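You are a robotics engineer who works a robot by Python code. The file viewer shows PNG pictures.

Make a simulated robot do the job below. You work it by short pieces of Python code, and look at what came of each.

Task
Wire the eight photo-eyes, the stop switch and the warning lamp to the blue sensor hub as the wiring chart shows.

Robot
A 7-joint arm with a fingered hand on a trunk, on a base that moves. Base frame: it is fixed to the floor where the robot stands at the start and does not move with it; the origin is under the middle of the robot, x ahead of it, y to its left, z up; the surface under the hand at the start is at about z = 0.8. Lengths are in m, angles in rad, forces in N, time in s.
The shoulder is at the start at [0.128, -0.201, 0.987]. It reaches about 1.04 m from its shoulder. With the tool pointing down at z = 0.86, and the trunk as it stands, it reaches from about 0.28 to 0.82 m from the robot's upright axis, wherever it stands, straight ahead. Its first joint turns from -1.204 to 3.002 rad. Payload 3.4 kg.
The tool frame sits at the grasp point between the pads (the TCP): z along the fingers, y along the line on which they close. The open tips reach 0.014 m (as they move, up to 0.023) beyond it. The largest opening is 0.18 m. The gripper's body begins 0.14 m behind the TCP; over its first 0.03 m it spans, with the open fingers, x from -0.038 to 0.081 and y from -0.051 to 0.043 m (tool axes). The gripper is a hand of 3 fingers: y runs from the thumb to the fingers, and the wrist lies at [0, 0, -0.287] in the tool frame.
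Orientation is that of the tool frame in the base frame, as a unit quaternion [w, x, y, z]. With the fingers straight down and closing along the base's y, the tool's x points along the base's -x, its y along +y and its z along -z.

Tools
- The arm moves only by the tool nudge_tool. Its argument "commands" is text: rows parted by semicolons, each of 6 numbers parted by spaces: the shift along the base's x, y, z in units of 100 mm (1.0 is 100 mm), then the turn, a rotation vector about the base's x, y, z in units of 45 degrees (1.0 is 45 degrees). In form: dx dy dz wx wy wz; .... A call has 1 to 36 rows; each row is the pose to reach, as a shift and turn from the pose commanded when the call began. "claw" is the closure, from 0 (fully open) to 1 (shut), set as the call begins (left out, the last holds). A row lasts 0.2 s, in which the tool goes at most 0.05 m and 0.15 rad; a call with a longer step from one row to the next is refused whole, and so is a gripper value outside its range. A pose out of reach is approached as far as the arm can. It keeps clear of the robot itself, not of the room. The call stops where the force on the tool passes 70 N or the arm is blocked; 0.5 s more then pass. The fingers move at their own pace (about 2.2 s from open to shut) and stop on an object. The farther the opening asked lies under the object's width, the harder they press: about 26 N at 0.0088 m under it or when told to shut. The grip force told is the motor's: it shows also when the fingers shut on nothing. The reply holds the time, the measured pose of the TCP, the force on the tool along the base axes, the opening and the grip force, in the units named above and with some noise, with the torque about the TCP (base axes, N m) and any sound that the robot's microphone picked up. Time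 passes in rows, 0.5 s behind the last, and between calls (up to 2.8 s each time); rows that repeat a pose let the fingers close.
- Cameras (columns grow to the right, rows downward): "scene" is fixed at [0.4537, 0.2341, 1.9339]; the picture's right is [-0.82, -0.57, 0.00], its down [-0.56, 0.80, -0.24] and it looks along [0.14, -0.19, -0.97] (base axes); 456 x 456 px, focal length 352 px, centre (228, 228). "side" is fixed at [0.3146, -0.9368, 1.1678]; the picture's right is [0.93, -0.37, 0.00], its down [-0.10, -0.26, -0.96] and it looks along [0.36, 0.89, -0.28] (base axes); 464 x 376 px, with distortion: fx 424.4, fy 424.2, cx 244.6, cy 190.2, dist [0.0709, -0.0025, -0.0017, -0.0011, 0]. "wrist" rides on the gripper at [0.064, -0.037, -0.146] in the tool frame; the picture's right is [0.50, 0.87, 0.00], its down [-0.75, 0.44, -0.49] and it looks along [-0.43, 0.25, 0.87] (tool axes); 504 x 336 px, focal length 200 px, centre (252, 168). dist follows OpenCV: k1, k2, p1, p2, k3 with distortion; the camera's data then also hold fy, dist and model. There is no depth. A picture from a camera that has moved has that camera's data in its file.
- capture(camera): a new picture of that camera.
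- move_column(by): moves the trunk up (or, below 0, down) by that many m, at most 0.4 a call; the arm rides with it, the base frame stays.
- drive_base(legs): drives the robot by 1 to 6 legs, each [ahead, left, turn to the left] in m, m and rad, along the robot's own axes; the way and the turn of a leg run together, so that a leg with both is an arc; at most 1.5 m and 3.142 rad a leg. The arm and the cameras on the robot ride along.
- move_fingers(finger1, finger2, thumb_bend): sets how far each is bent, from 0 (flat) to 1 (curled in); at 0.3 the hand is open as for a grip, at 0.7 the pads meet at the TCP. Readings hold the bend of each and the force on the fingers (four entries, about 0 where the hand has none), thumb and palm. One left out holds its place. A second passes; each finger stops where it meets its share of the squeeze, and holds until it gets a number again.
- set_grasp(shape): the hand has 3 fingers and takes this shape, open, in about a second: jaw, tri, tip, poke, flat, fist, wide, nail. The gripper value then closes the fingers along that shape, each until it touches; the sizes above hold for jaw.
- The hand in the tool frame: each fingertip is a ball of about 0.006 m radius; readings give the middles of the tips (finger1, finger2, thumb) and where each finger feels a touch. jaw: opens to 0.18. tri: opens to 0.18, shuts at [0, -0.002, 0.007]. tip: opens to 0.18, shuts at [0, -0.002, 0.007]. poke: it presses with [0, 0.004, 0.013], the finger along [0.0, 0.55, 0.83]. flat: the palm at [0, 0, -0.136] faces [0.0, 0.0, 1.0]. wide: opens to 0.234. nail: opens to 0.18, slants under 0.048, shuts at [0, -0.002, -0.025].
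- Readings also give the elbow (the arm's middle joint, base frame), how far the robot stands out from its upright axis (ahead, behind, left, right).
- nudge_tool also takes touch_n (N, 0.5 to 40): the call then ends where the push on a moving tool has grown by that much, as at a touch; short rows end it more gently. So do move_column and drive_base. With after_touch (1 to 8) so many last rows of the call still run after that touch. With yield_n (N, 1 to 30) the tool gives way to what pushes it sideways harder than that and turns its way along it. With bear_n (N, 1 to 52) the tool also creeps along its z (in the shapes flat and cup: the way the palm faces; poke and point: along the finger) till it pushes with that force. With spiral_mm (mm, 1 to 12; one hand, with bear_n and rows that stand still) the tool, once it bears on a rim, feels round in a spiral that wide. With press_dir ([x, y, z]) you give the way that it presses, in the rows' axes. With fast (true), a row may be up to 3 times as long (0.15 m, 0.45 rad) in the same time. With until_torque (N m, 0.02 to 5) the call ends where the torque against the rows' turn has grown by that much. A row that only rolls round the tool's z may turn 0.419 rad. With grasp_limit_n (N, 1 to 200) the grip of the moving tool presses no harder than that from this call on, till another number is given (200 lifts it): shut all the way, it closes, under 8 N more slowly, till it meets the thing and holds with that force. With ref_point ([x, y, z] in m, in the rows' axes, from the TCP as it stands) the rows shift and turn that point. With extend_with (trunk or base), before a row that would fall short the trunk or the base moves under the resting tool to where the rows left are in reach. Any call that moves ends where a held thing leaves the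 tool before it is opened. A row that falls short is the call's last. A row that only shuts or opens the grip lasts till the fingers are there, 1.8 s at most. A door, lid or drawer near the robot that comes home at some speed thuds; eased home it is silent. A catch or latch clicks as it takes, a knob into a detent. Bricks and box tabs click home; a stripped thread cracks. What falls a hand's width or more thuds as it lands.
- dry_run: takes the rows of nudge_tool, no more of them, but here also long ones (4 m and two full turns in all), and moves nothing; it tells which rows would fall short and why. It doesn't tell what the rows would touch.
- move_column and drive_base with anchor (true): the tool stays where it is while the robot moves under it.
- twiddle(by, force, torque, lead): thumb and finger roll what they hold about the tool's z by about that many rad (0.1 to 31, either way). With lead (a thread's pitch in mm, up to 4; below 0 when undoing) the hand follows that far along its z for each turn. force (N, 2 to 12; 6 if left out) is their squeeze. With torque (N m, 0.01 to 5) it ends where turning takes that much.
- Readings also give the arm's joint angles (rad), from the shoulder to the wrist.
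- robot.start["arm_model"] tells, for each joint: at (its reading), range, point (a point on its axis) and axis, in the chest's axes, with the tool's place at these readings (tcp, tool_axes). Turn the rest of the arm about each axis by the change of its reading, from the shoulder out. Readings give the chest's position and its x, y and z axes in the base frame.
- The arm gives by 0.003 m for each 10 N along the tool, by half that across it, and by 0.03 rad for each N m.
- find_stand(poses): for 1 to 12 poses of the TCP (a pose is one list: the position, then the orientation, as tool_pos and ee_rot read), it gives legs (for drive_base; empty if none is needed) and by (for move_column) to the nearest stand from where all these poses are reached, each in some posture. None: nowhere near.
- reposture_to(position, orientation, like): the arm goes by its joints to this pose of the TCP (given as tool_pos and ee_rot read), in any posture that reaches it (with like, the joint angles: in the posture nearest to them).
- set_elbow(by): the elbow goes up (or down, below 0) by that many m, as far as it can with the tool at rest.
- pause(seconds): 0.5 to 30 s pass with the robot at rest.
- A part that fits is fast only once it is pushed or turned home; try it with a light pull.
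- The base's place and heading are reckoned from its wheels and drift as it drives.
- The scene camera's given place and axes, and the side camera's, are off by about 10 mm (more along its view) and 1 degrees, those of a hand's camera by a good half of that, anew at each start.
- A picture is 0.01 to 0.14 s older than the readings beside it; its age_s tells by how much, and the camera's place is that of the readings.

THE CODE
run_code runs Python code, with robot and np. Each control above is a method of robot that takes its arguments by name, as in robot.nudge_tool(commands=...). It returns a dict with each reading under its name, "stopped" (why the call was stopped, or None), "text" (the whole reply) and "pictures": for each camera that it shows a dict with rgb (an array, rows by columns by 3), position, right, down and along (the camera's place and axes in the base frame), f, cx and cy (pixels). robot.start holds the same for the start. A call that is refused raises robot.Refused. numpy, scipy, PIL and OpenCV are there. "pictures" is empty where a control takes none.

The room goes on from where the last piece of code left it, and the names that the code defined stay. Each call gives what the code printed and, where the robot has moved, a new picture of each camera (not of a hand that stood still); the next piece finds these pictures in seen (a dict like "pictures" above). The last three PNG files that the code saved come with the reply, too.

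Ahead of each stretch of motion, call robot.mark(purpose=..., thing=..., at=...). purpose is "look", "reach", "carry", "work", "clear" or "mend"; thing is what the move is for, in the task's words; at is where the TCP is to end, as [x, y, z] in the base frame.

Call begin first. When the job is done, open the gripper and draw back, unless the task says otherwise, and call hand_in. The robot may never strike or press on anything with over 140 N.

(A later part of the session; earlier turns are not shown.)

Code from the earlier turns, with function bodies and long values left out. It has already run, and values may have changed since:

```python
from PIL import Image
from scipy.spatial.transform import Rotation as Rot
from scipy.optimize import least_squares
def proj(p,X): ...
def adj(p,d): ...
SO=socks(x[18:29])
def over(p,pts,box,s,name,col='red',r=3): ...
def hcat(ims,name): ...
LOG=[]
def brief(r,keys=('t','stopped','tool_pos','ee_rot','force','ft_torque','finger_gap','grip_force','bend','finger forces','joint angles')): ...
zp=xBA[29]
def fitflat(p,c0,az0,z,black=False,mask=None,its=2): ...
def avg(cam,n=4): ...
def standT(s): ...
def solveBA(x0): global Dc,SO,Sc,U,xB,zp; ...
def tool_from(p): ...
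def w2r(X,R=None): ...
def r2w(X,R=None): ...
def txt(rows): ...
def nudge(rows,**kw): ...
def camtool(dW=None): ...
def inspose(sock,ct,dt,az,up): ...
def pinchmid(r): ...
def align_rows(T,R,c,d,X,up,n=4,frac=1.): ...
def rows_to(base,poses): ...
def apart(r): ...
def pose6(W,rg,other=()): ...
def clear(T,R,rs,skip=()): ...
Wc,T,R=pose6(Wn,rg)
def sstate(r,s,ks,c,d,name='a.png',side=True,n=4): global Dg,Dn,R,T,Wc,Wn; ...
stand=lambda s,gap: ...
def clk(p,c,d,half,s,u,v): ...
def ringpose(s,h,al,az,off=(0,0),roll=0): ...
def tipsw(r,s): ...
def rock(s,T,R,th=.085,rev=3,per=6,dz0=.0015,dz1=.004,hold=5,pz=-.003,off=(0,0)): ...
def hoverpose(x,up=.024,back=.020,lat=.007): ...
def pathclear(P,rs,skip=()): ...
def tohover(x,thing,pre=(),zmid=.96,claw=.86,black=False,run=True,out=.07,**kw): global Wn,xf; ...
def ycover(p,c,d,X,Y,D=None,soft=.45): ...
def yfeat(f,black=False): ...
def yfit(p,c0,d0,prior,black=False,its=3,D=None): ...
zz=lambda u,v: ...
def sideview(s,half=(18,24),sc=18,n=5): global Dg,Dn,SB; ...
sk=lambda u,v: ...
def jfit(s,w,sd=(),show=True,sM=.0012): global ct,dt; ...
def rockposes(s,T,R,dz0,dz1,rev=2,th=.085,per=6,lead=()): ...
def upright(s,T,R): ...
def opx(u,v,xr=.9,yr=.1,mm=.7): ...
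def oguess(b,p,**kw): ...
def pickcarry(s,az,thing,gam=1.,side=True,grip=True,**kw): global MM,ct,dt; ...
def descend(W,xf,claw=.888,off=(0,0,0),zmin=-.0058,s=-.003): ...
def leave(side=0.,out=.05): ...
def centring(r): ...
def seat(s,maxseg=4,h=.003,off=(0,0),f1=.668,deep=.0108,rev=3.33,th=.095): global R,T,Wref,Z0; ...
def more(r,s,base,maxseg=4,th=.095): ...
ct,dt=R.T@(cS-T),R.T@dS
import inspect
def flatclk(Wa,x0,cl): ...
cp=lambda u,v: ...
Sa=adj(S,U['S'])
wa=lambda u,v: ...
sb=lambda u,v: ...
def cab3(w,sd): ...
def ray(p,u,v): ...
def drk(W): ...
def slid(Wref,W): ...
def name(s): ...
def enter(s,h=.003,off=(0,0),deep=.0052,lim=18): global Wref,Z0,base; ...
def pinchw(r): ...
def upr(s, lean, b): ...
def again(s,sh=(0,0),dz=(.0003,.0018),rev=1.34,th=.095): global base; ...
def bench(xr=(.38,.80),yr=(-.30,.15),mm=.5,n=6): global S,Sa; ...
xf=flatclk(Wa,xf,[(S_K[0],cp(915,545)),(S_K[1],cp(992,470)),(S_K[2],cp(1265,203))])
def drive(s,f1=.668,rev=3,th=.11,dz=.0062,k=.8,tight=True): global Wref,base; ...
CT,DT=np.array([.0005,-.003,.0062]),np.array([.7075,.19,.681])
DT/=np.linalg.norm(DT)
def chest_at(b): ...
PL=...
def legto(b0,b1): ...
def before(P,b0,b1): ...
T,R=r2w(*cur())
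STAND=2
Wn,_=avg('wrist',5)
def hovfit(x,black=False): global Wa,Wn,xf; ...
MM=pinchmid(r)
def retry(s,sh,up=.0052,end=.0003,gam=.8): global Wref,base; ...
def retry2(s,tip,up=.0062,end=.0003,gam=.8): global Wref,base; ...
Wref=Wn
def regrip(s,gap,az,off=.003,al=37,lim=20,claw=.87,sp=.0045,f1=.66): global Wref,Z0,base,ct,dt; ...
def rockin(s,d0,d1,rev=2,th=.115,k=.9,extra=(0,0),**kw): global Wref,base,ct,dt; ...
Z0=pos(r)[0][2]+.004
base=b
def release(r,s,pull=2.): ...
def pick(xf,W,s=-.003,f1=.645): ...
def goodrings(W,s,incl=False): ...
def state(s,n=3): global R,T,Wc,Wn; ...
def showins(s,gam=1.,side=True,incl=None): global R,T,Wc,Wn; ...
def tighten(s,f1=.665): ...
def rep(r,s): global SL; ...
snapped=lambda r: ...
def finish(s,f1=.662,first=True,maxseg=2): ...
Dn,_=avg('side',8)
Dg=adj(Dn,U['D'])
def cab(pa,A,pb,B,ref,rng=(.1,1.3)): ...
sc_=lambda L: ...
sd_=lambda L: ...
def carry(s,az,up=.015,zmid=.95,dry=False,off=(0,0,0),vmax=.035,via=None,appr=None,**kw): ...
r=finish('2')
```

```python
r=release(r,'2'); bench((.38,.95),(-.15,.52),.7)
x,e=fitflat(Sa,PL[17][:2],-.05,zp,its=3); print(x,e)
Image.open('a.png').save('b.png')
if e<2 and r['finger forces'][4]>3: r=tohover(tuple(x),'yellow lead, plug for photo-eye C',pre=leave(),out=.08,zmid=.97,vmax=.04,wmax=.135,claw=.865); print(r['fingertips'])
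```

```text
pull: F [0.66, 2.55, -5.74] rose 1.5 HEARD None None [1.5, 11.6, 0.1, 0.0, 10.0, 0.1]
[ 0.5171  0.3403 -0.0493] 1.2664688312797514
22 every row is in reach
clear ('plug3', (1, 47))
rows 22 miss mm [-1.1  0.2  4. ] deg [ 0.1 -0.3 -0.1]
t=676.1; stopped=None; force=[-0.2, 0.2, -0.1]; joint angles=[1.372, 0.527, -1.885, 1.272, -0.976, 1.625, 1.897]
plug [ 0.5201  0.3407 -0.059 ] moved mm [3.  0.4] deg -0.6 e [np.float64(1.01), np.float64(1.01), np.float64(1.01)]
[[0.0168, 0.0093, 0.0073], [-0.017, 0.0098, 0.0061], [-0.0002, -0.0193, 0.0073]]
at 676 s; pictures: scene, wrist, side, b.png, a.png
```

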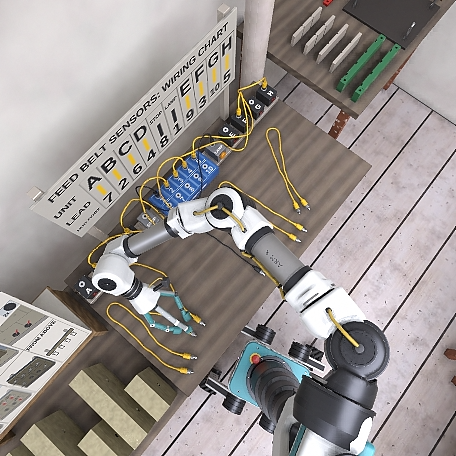

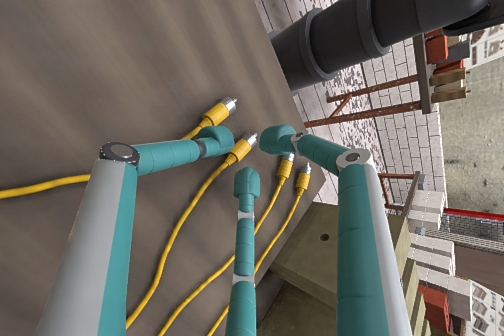

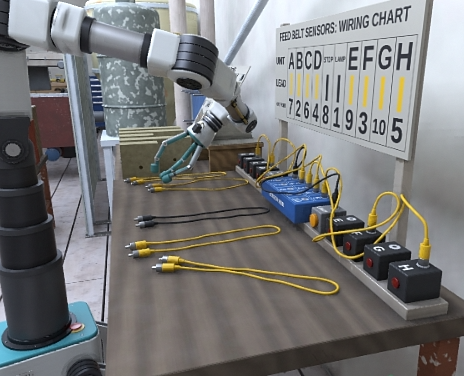

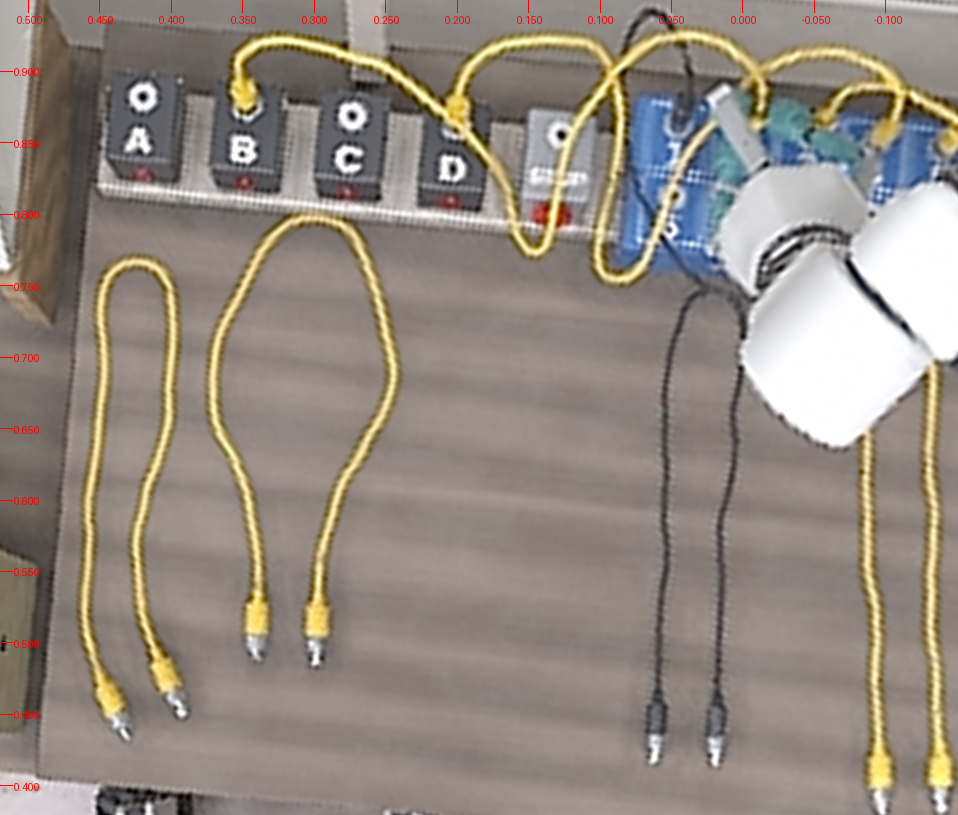

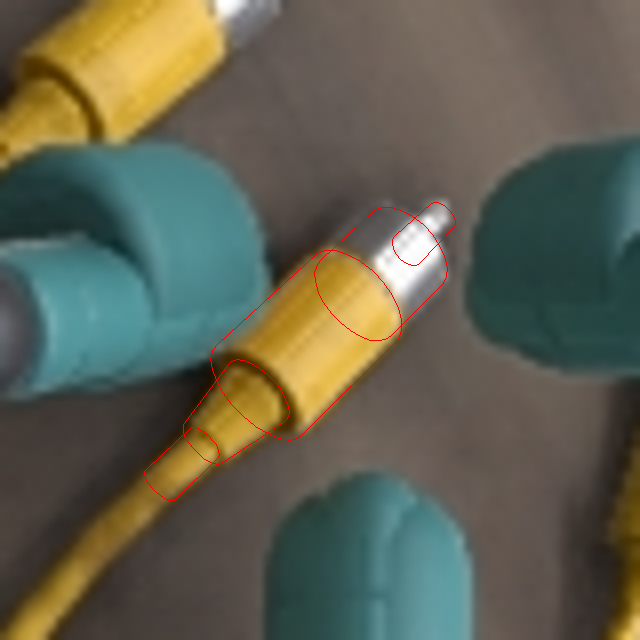

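```python
r=pickcarry('C',0.,'yellow lead to photo-eye C',gam=.8,zmid=.94,appr=[np.array([-.075,.004,.02]),np.array([-.03,0,.003])])
```

```text
end - plan mm [-2.6 -1.5  0.5] rows 12  [0.2, -0.2, 1.2] [0.0, 0.0, 0.0, 0.0, 1.2, 0.0]
tips apart 22.8 touches apart 16.2 psi [ 26. -22.]
[0.0, 8.3, 0.0, 0.0, 8.4, 0.0] [[-0.0032, 0.0093, 0.0053], [-0.0001, -0.0133, 0.0057]] [0.8, -0.2, -0.3]
clear ('bench', (24, 44))
20 every row is in reach
rows 20 miss mm [ 0.9 -0.5 -2.1] deg [-0.  -0.  -0.3]
t=685.0; stopped=None; force=[0.2, 0.0, 0.0]; finger forces=[0.0, 8.4, 0.1, 0.1, 8.2, 0.0]; fingertips=[[0.0171, 0.01, 0.0066], [-0.0027, 0.0082, 0.0039], [-0.0004, -0.0143, 0.006]]
tips apart 22.7 touches apart 14.6 psi [39. -1.]
M [-0.0022 -0.0029  0.0059]
pose6 mm [-2.6  1.2 -0.2] deg [0.12 0.02 0.01] rms 0.08
rings ['C', 'A']
at 685 s; pictures: scene, wrist, side, a.png
```

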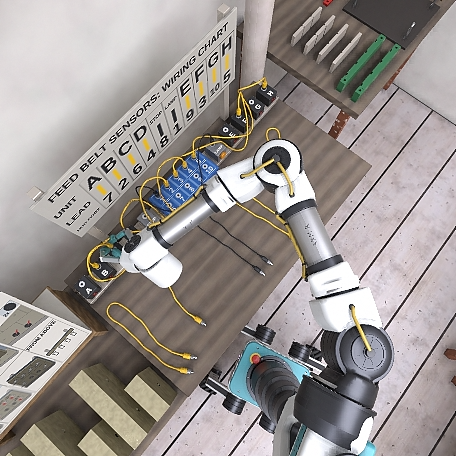

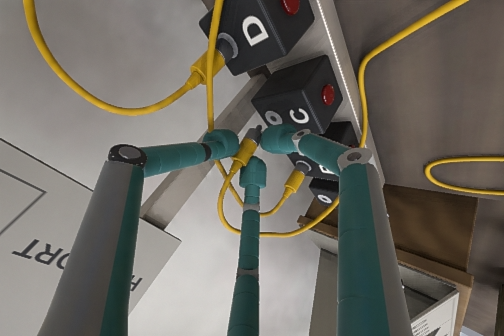

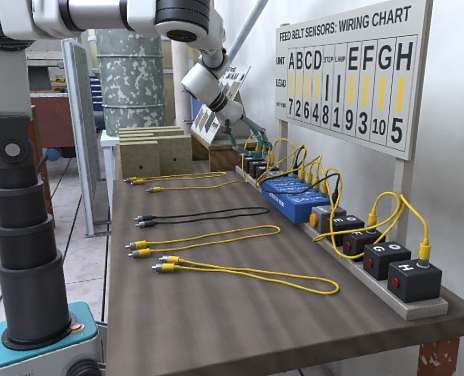

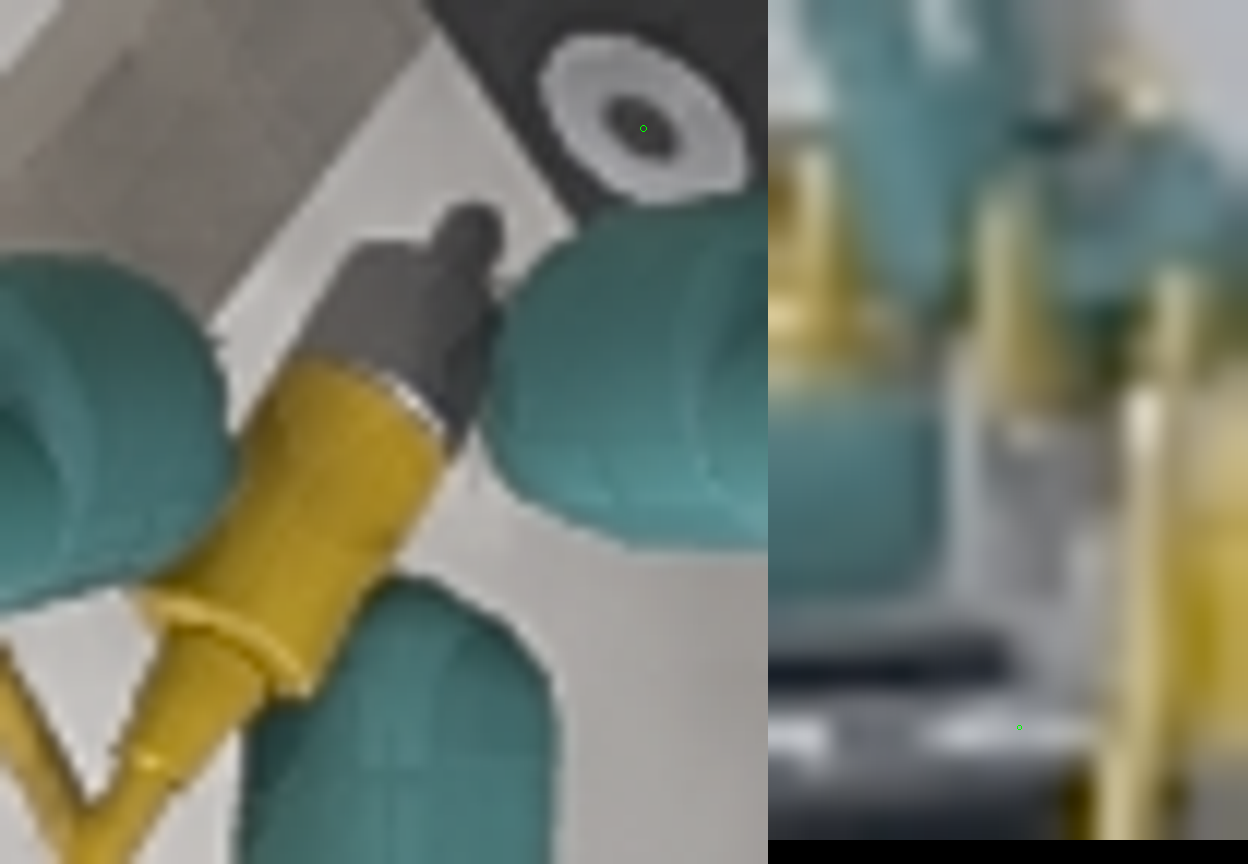

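```python
jfit('C',[(151,768),(228,645),(470,233),(368,405)],[(.010,(1048,425)),(.0272,(1045,575))],show=True); centring(r)
```

```text
res [ 1.  -1.  -1.4  1.4  0.5 -0.2  0.3 -0.2  0.8 -0.8  1.3  0.3 -0.8  0.3  0. ] sd tilt 1.6
ct [ 0.0007 -0.0036  0.0074] dt [0.7466 0.1013 0.6575] alpha 49 pinch at s -3.0 tip [ 2.3 -5.7 14.1] top leans [0.6 5.6]
axis beyond the tips line mm 0.3 finger1 gap mm 4.3
at 685 s; pictures: a.png
```

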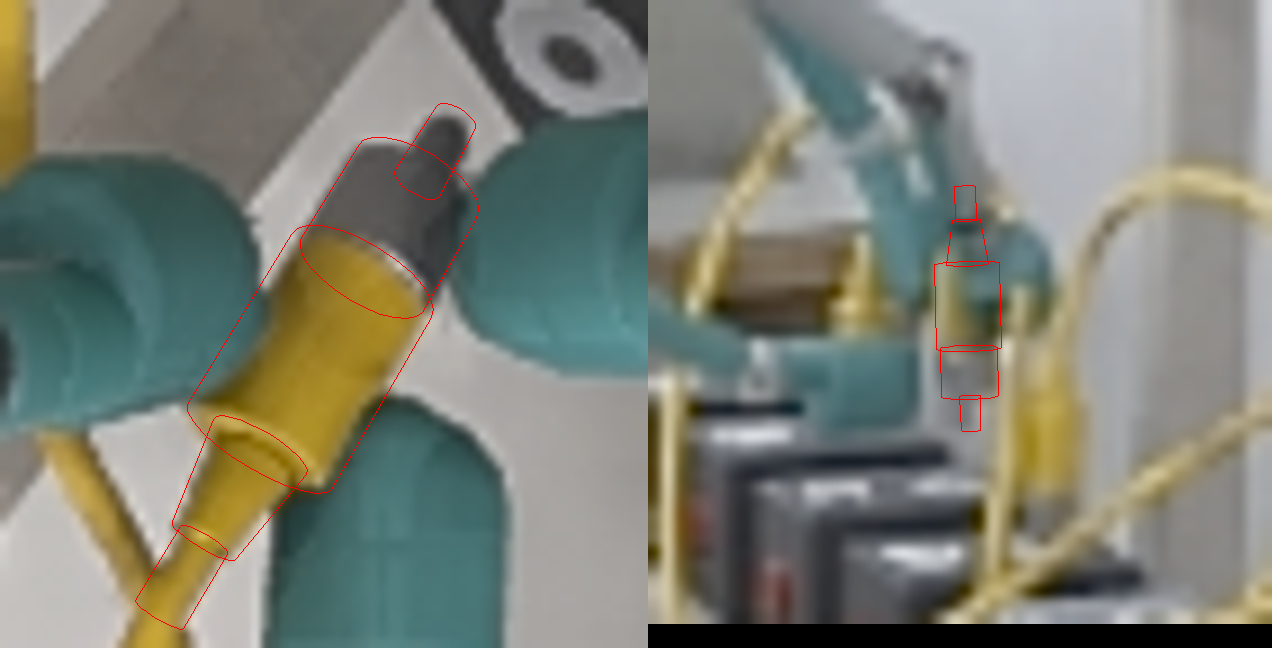

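```python
r=enter('C',off=(-.0004,0),deep=.004,lim=24); showins('C',.7); tipsw(r,'C')
```

```text
t 687.1  z -1.4 F [-0.49, -0.41, 0.73] ff [0.0, 8.6, 8.4] slid [-0.3 -0.1] HEARD None
tips apart 22.1 touches apart 14.1 psi [ 36. -21.]
pose6 mm [-0.4  0.8  0.8] deg [ 0.05 -0.    0.02] rms 0.03
rings ['A']
 tips [array([-13.4,   8.3,  15.3]), array([-3.1, 12.1, 32.1]), array([ 5.3, -8.3, 30.8])]
 touch [None, array([-0.7,  8.6, 32.4]), array([ 4. , -4.7, 30.9])]
at 687 s; pictures: scene, wrist, side, a.png
```

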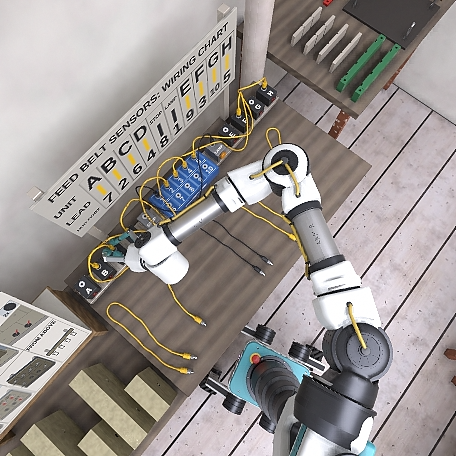

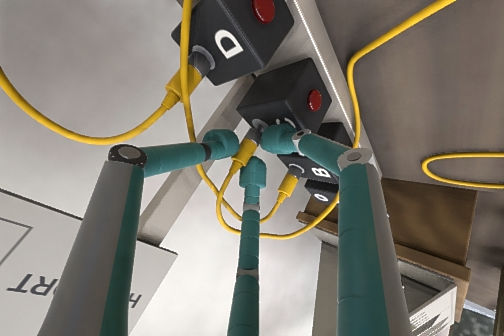

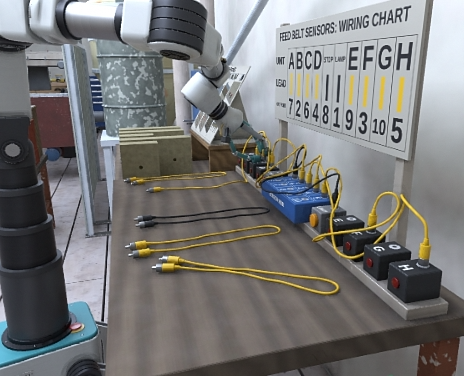

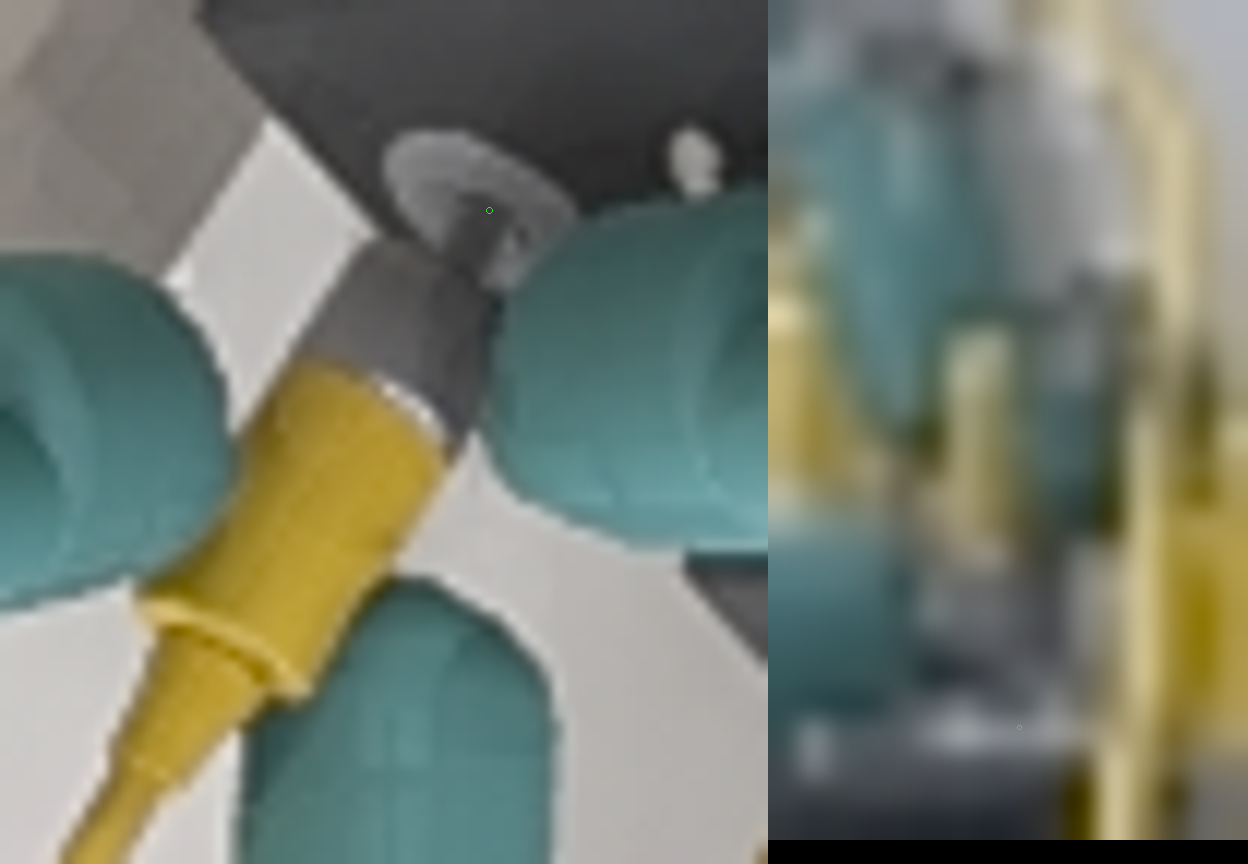

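```python
OFF=np.array([-.0016,.0010,.0003])
exec(inspect.getsource(pose6).replace("[y[:3]/[.0025,.0025,.002],y[3:6]/.005]","[(y[:3]-OFF)/[.0012,.0012,.001],(y[3:6]-[.0017,0,-.0005])/.002]")) if False else None
src='''def pose6(W,rg,other=()):
    T,R=r2w(*tool_from(W)); p=camtool()
    def cam(y):
        Rr=Rot.from_rotvec(y[3:6]).as_matrix()@R; Tt=T+y[:3]; q=dict(p); q['position']=Tt+Rr@p['position']
        for k in('right','down','along'): q[k]=Rr@p[k]
        return q,Tt,Rr
    def fun(y):
        q=cam(y)[0]; return np.concatenate([(proj(q,SO[s])[0]-uv)/.15 for s,uv in rg.items()]+[(y[:3]-OFF)/[.0011,.0011,.0009],(y[3:6]-OFR)/.002])
    f=least_squares(fun,np.zeros(6),x_scale=[.001]*3+[.005]*3); q,Tt,Rr=cam(f.x); q['rgb']=W['rgb']
    print('pose6 mm',np.round(f.x[:3]*1e3,1),'deg',np.round(np.degrees(f.x[3:]),2),'rms %.2f'%np.sqrt(np.mean(f.fun[:-6]**2)) if len(rg) else ''); return q,Tt,Rr
'''
OFR=np.array([.0015,0,-.0007]); exec(src)
def finish(s,f1=.662,first=True,maxseg=2):
    r=LOG[-1]
    if first:
        z0=T[2]; d0=np.clip((3.8-r['mean force'][2])*.0008,.0003,.0025); r=rockin(s,d0,d0+.002,rev=1,th=.09,k=.6); gain=(z0-T[2])*1e3+SL[0]; print('gain %.1f'%gain)
        if r['stopped'] or not gain>.8: print('NOT IN?'); return r
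    r=tighten(s,f1)
    if r is None: return None
    d0=np.clip((5.5-r['force'][2])*.0007,.0005,.002); r=rockin(s,d0,d0+.005,rev=2.67,k=.8)
    for i in range(maxseg):
        if snapped(r) or r['stopped']: break
        F=r['mean force'][2]
        if F>10.5 or SL[0]<-2.5 or min(r['finger forces'][1],r['finger forces'][4])<7: print('HOLD'); break
        d0=np.clip((7.8-F)*.0008,-.001,.0015); r=rockin(s,d0,d0+.0018,rev=1.34,k=.5)
    return r
m=state('C'); r=finish('C')
```

```text
pose6 mm [-0.7  0.6  0.7] deg [ 0.1  -0.01 -0.06] rms 0.12
pinch [ 1.4  1.8 31.6] f1 tip [-13.8   8.2  15.3] rings ['A']
t 689.4  z -5.2 F [-0.22, -0.13, 3.47] ff [0.0, 8.7, 8.7] slid [-0.3 -0.1] HEARD None
tips apart 22.1 touches apart 14.3 psi [ 32. -23.]
pose6 mm [-0.7  0.3  0.1] deg [ 0.08 -0.   -0.07] rms 0.13
pinch [-0.4  0.  28.5] f1 tip [-14.8   7.   11.9] rings ['A']
gain 3.0
tips apart 21.7 touches apart 14.2 psi [ 58. -41.]
force=[-0.2, -0.7, 3.6]; finger forces=[3.4, 10.8, 0.0, 0.1, 11.7, 0.0]; fingertips=[[0.0142, 0.0079, 0.0084], [0.0011, 0.0097, 0.003], [-0.0004, -0.0116, 0.0068]]
pose6 mm [-0.5  0.8  1.4] deg [ 0.13 -0.01 -0.07] rms 0.22
pinch [-2.5  3.1 27.2] f1 tip [-11.2   7.8  13.4] rings ['A']
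t 694.4  z -9.2 F [-1.49, -0.01, 7.73] ff [1.9, 11.2, 12.2] slid [-1.4  0.2] HEARD snap
tips apart 22.2 touches apart 14.0 psi [ 36. -32.]
pose6 mm [-1.   0.7  0.4] deg [ 0.09 -0.   -0.06] rms 0.07
pinch [ 0.3  0.4 22.6] f1 tip [-10.2   8.   12.2] rings ['A']
at 694 s; pictures: scene, wrist, side
```

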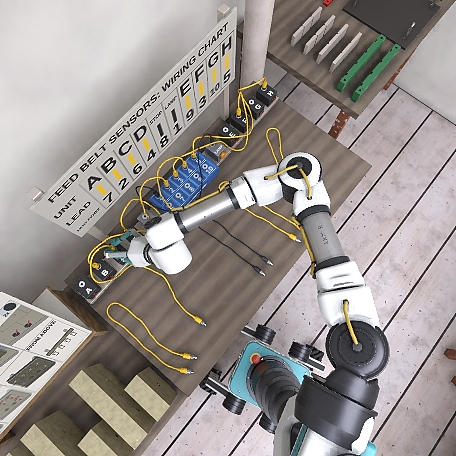

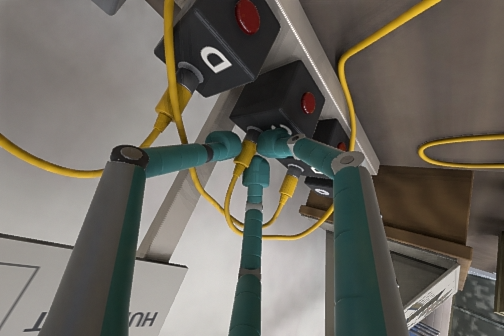

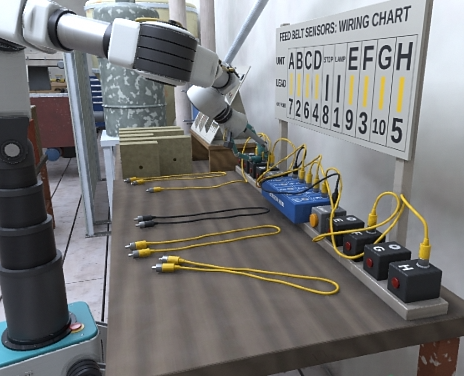

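```python
r=release(r,'C'); bench((.38,.95),(-.15,.52),.7)
x16,e=fitflat(Sa,PL[16][:2],-.05,zp,its=3); print(x16,e)
def cabview(ks=('6','7','8','9','10','STOP')):
    global Dn,Dg
    Dn,_=avg('side',8); Dg=adj(Dn,U['D']); Dg['rgb']=(255*(Dn['rgb']/255.)**.7).astype(np.uint8)
    hcat([over(Dg,[SO[k] for k in ks],(235,125,345,215),9,None,'lime',3),over(Sa,[SO[k] for k in ks],(115,145,215,235),9,None,'lime',3)],'b.png')
cabview()
```

```text
pull: F [-0.09, 0.9, -3.65] rose 3.8 HEARD None None [1.4, 11.4, 0.1, 0.0, 11.1, 0.0]
[ 0.521   0.2984 -0.0278] 1.3998399442505907
at 695 s; pictures: scene, wrist, side, a.png, b.png
```

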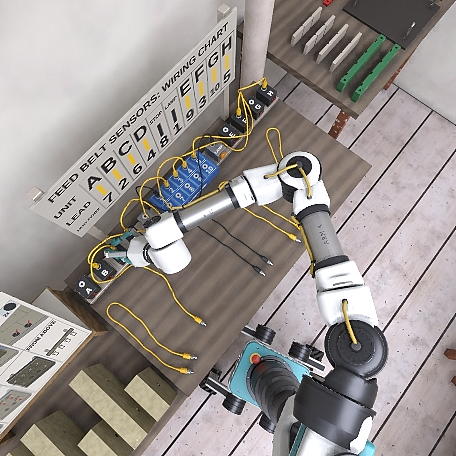

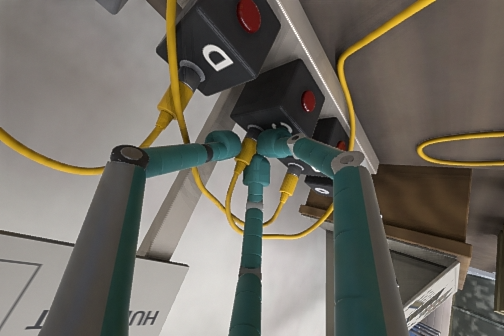

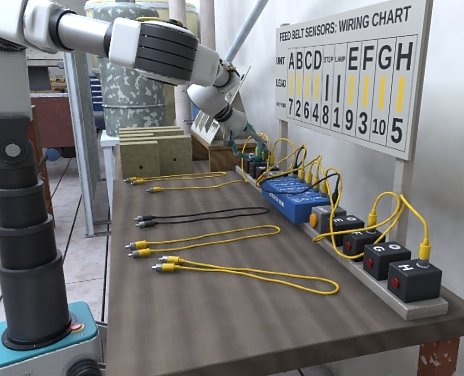

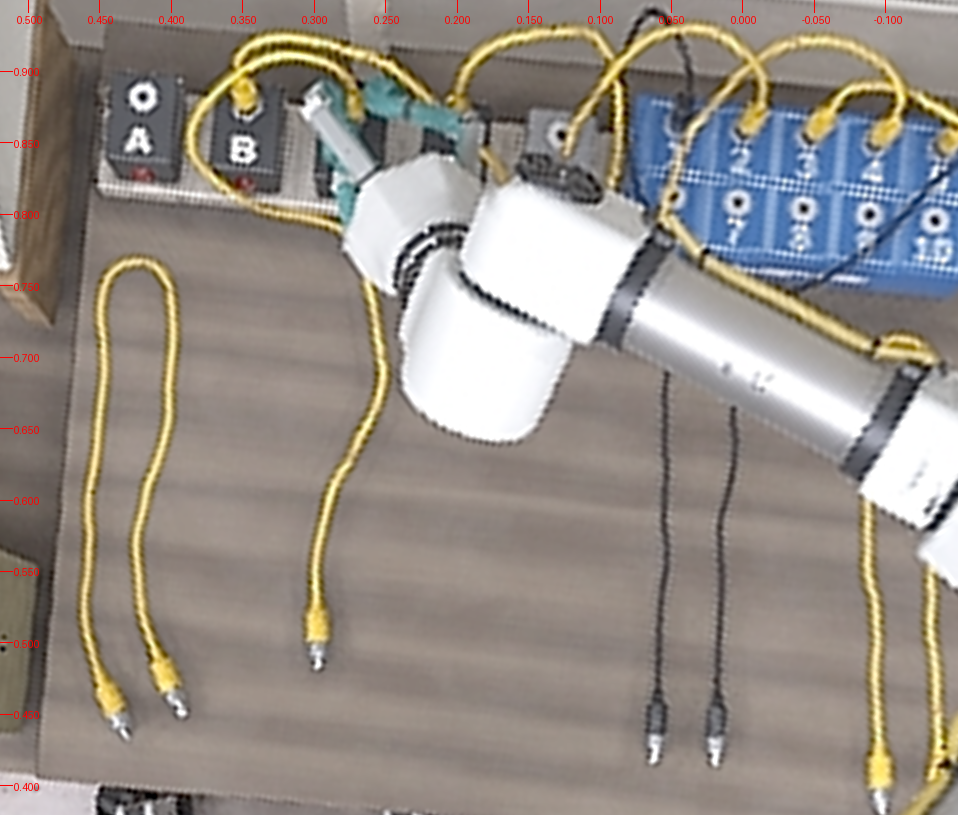

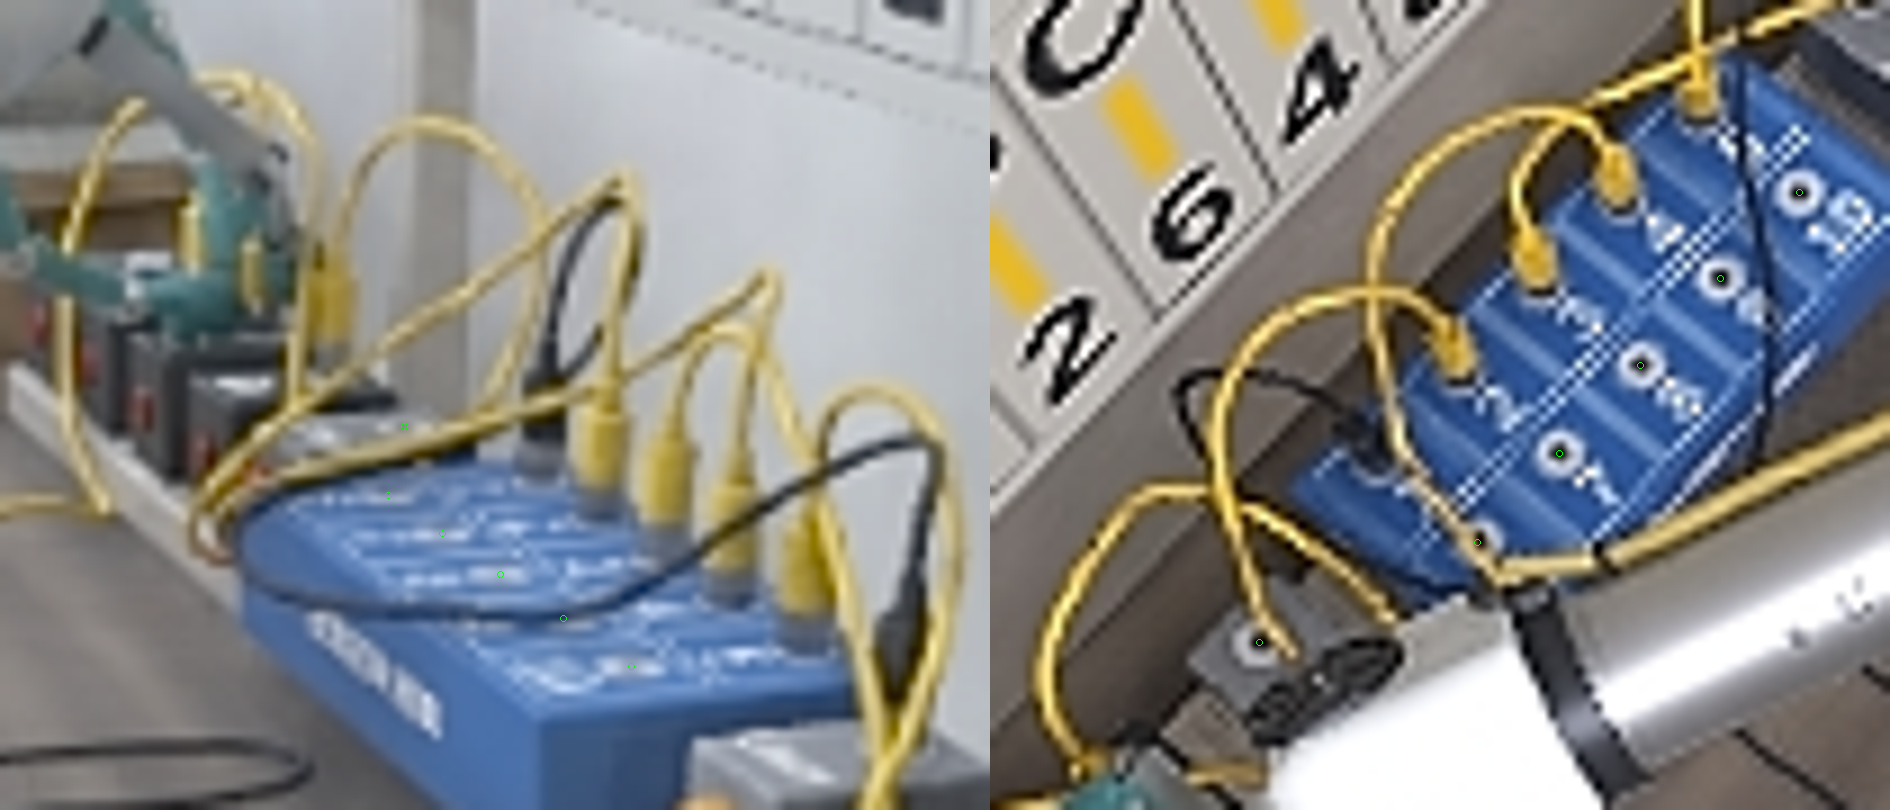

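```python
for az in(-.3,-.1,.1,.3):
    print(az,[clear(*inspose(SO['6']+[0,dy,0],CT,DT,az,up),[.016,.012,.012],skip=['hub'])[:2] for dy,up in((0,-.008),(-.015,.004))])
r=tohover(tuple(x16),'yellow lead, plug for hub port 6',pre=leave(),out=.08,zmid=.955,vmax=.04,wmax=.135,claw=.86); print(r['fingertips'])
```

```text
-0.3 [[('plug1', (28, 22)), ('STOP', (40, 0))], [('plug1', (26, 22)), ('plug2', (34, 44))]]
-0.1 [[('plug1', (30, 44)), ('STOP', (42, 22))], [('plug1', (28, 22)), ('plug2', (33, 44))]]
0.1 [[('plug1', (28, 44)), ('plug2', (40, 47))], [('plug1', (30, 22)), ('plug2', (32, 44))]]
0.3 [[('plug1', (27, 44)), ('plug2', (36, 49))], [('plug1', (30, 44)), ('plug2', (30, 46))]]
21 every row is in reach
clear ('plugD', (9, 52))
rows 21 miss mm [1.  1.4 2.2] deg [-0.1  0.   0. ]
t=700.0; stopped=None; force=[-0.3, 1.0, -0.6]; joint angles=[1.234, 0.604, -1.641, 1.267, -1.159, 1.778, 1.894]
plug [0.5138 0.2971 0.0135] moved mm [-7.3 -1.2] deg 2.4 e [np.float64(1.01), np.float64(1.67), np.float64(1.67)]
[[0.0154, 0.0097, 0.007], [-0.0159, 0.01, 0.007], [-0.0006, -0.0189, 0.0066]]
at 700 s; pictures: scene, wrist, side, a.png
```

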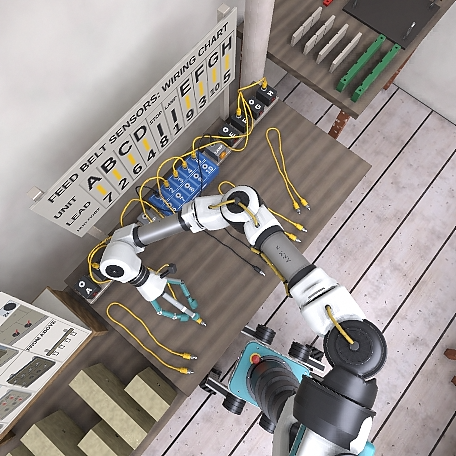

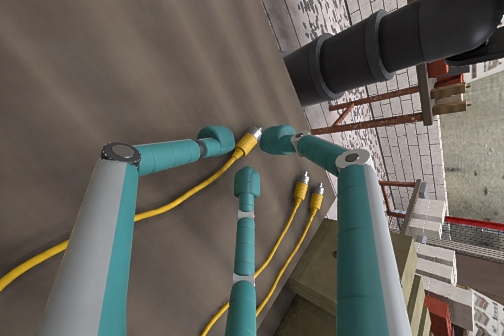

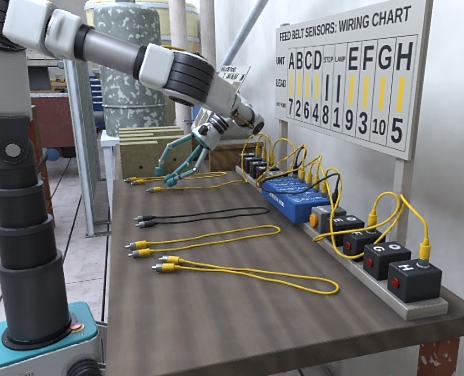

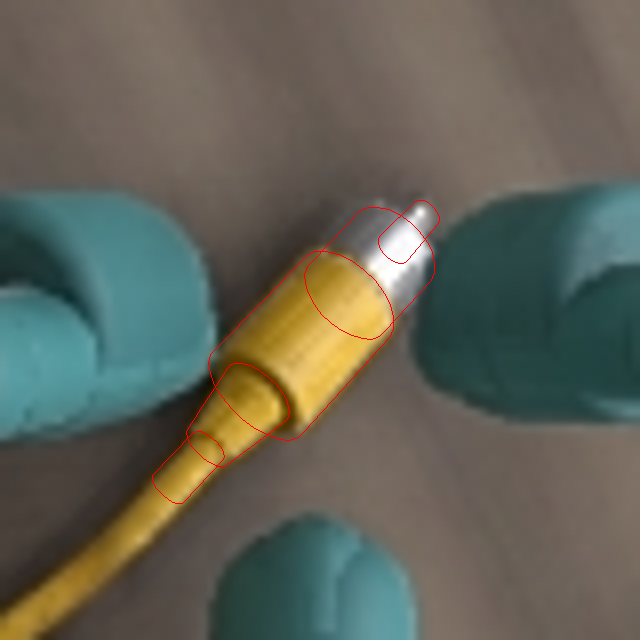

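```python
def pickcarry(s,az,thing,gam=.8,side=True,grip=True,lat=(0,0),**kw):
    global ct,dt,MM
    r=pick(xf,Wn) if grip else LOG[-1]
    if r is None: return None
    t=np.array(r['fingertips']); dt=DT.copy(); ct=(t[1]+t[2])/2+dt*.0045; m0=pinchmid(r); off=np.r_[lat,0]+[.002,0,-.0005]
    d=carry(s,az,dry=True,off=off,**kw)
    if 'every row' not in d['text']: print(d['text'][:600]); return None
    robot.mark(purpose='carry',thing=thing,at=list(map(float,w2r(inspose(SO[s],ct,dt,az,.015)[0]))))
    r=carry(s,az,off=off,**kw); brief(r,('t','stopped','force','finger forces','fingertips')); apart(r)
    MM=(pinchmid(r)*2+m0)/3; showins(s,gam,side); return r
r=pickcarry('6',.05,'yellow lead to hub port 6',zmid=.94,lat=(0,-.016),appr=[np.array([-.04,-.004,.018])])
```

```text
end - plan mm [ 0.4 -0.2  0.9] rows 11  [-0.3, -0.6, 0.2] [0.0, 0.0, 0.0, 0.0, 1.0, 0.1]
tips apart 21.1 touches apart 15.3 psi [ 11. -11.]
[0.1, 7.3, 0.0, 0.0, 7.2, 0.0] [[-0.0047, 0.0076, 0.003], [-0.0002, -0.0128, 0.0061]] [0.2, 0.5, -0.1]
clear ('bench', (22, 44))
18 every row is in reach
rows 18 miss mm [-1.9 -1.6  0.5] deg [-0.3  0.1 -0.3]
t=708.7; stopped=None; force=[-0.1, 0.0, -0.2]; finger forces=[0.1, 7.1, 0.1, 0.1, 7.0, 0.0]; fingertips=[[0.0167, 0.01, 0.0073], [-0.005, 0.0092, 0.0023], [-0.0002, -0.0128, 0.0061]]
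tips apart 22.8 touches apart 14.2 psi [ 27. -20.]
pose6 mm [-2.5  0.2  0.4] deg [ 0.11 -0.01 -0.03] rms 0.20
rings ['7', 'STOP', '8']
at 709 s; pictures: scene, wrist, side, a.png
```

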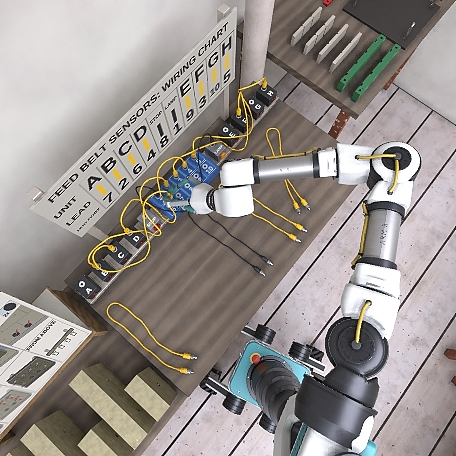

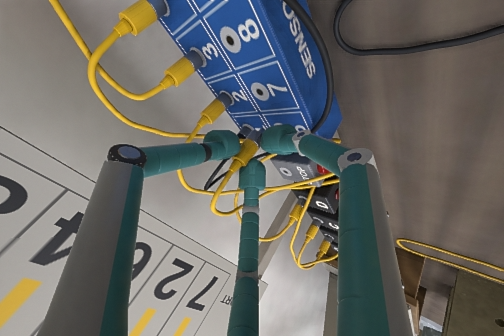

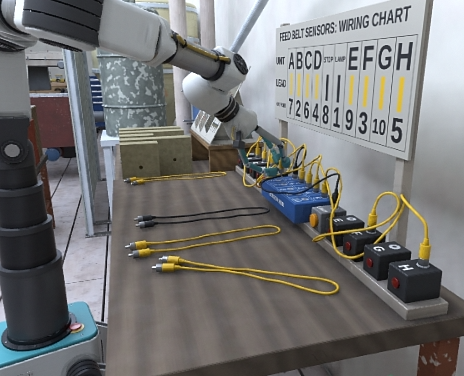

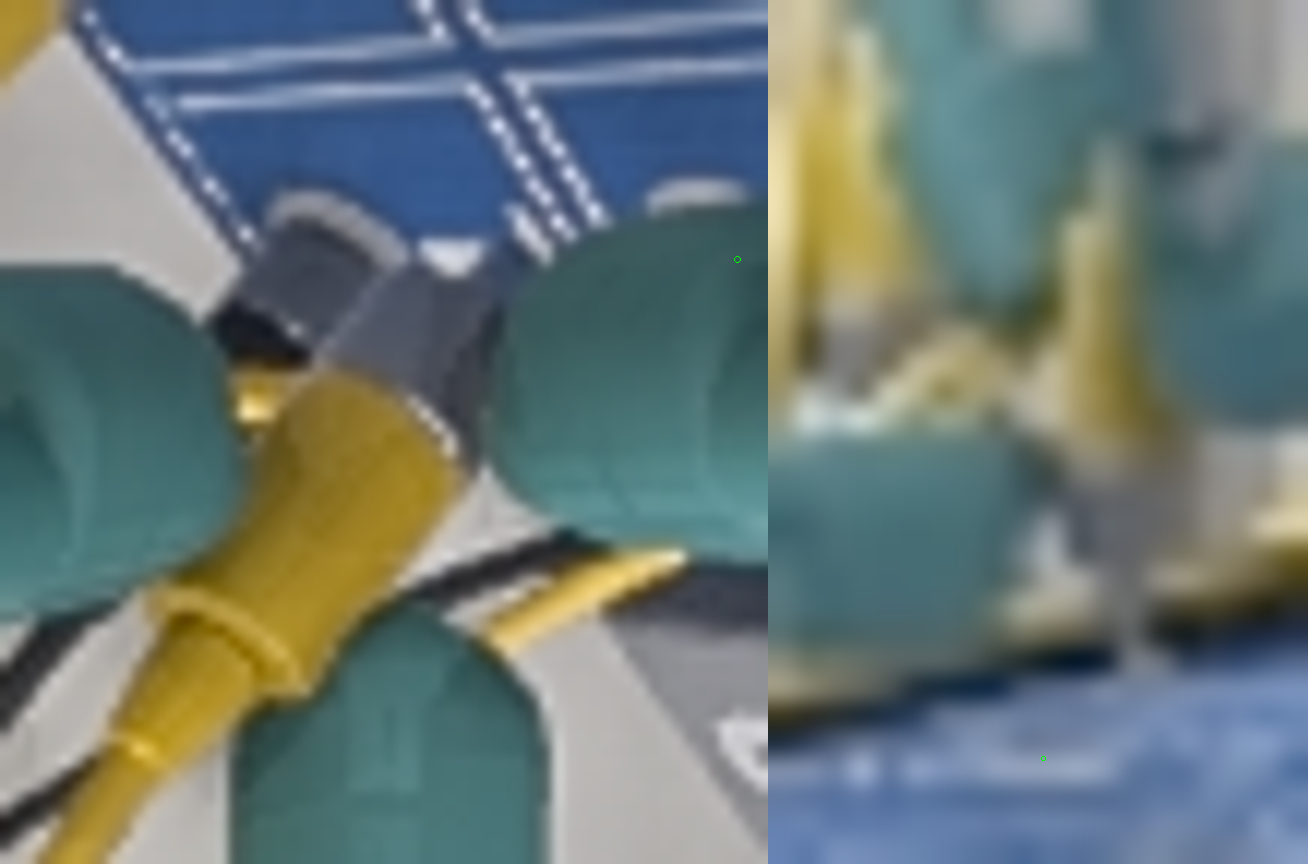

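```python
jfit('6',[(141,757),(229,643),(500,271),(392,424)],[(.010,(1122,472)),(.0215,(1123,562)),(.0272,(1125,628))],show=True); centring(r)
over(Wc,[SO['6'],SO['6']+[0,0,.015]],(170,80,370,230),5,None,'lime').save('b.png')
```

```text
res [ 1.5 -1.3 -1.2  1.1  1.  -0.5 -0.5 -0.2  0.8 -2.7  0.4 -0.6  0.2 -1.3  0.2 -0.   0. ] sd tilt 1.4
ct [ 0.0003 -0.0025  0.008 ] dt [0.7042 0.2014 0.6809] alpha 47 pinch at s -4.0 tip [  0.3 -17.2  16.3] top leans [ 0.2 -0.6]
axis beyond the tips line mm 0.7 finger1 gap mm 3.0
at 709 s; pictures: a.png, b.png
```

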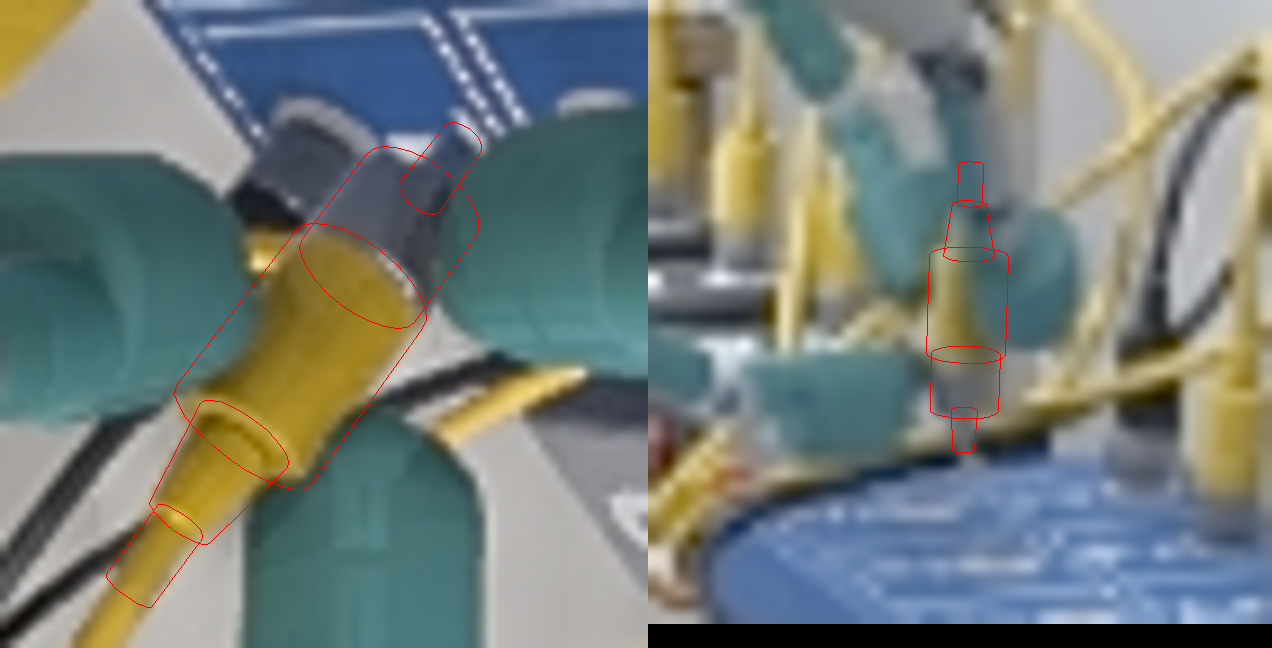

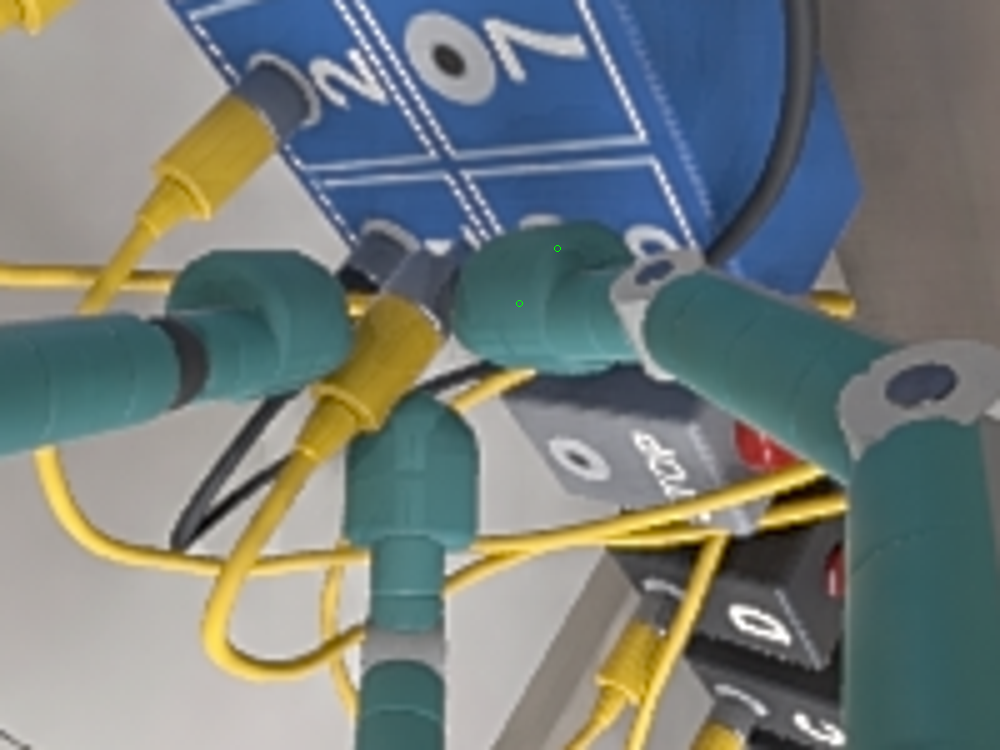

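```python
def enter(s,h=.003,off=(0,0),deep=.004,lim=24,lead=None,over_=0.):
    global Wref,Z0,base
    Wref=Wn; Z0=r2w(*tool_from(Wn))[0][2]; l=np.zeros(3) if lead is None else np.r_[lead,0]
    rows=align_rows(T,R,ct,dt,SO[s]+np.r_[off,0]+l,h,n=max(3,int(np.ceil(np.arccos(-(R@dt)[2])/.06))))
    Rz=standT(U['st'][STAND])[0]; T1=T+Rz@rows[-1,:3]-l; R1=Rot.from_rotvec(Rz@rows[-1,3:]).as_matrix()@R
    P=[]
    if lead is not None:
        u=l/np.linalg.norm(l); P=[(T1+l*k,R1) for k in(.75,.45,.18)]+([(T1-u*over_*.6,R1),(T1-u*over_,R1),(T1-u*over_*.3,R1)] if over_ else [])+[(T1,R1)]
    P+=[(T1-[0,0,z],R1) for z in(.001,h,h+deep*.4,h+deep*.75,h+deep,h+deep,h+deep)]; rows=np.r_[rows,rows_to((T,R),P)]
    Q=rockposes(s,*P[-1],0,.006,rev=1,th=.115); d=robot.dry_run(commands=txt(np.r_[rows,rows_to((T,R),Q)]))
    if 'every row' not in d['text']: print(d['text'][:500]); return None
    robot.mark(purpose='work',thing='plug into '+name(s),at=list(map(float,w2r(T1-[0,0,h+.008]))))
    r=nudge(rows,touch_n=7.5,grasp_limit_n=lim); base=P[-1]; Z0=Z0+(T1[2]-h-T[2]); rep(r,s); apart(r); return r
r=enter('6',h=.0035,off=(-.0006,0),lead=(0,-.016),over_=.003); showins('6',.7); tipsw(r,'6')
```

```text
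t 712.3  z -1.5 F [-0.13, -1.16, 6.15] ff [0.0, 7.6, 7.9] slid [-1.5 -0.7] HEARD None
tips apart 21.7 touches apart 14.2 psi [ 22. -30.]
pose6 mm [-0.2  0.8  1.1] deg [ 0.09 -0.01 -0.04] rms 0.21
rings ['7', '8']
 tips [array([-13.9,   6.2,  15.1]), array([-2.8, 12. , 34.5]), array([ 4.8, -8.2, 32.8])]
 touch [None, array([-1.4,  9.2, 33.7]), array([ 2.4, -4.4, 32.3])]
at 712 s; pictures: scene, wrist, side, a.png
```

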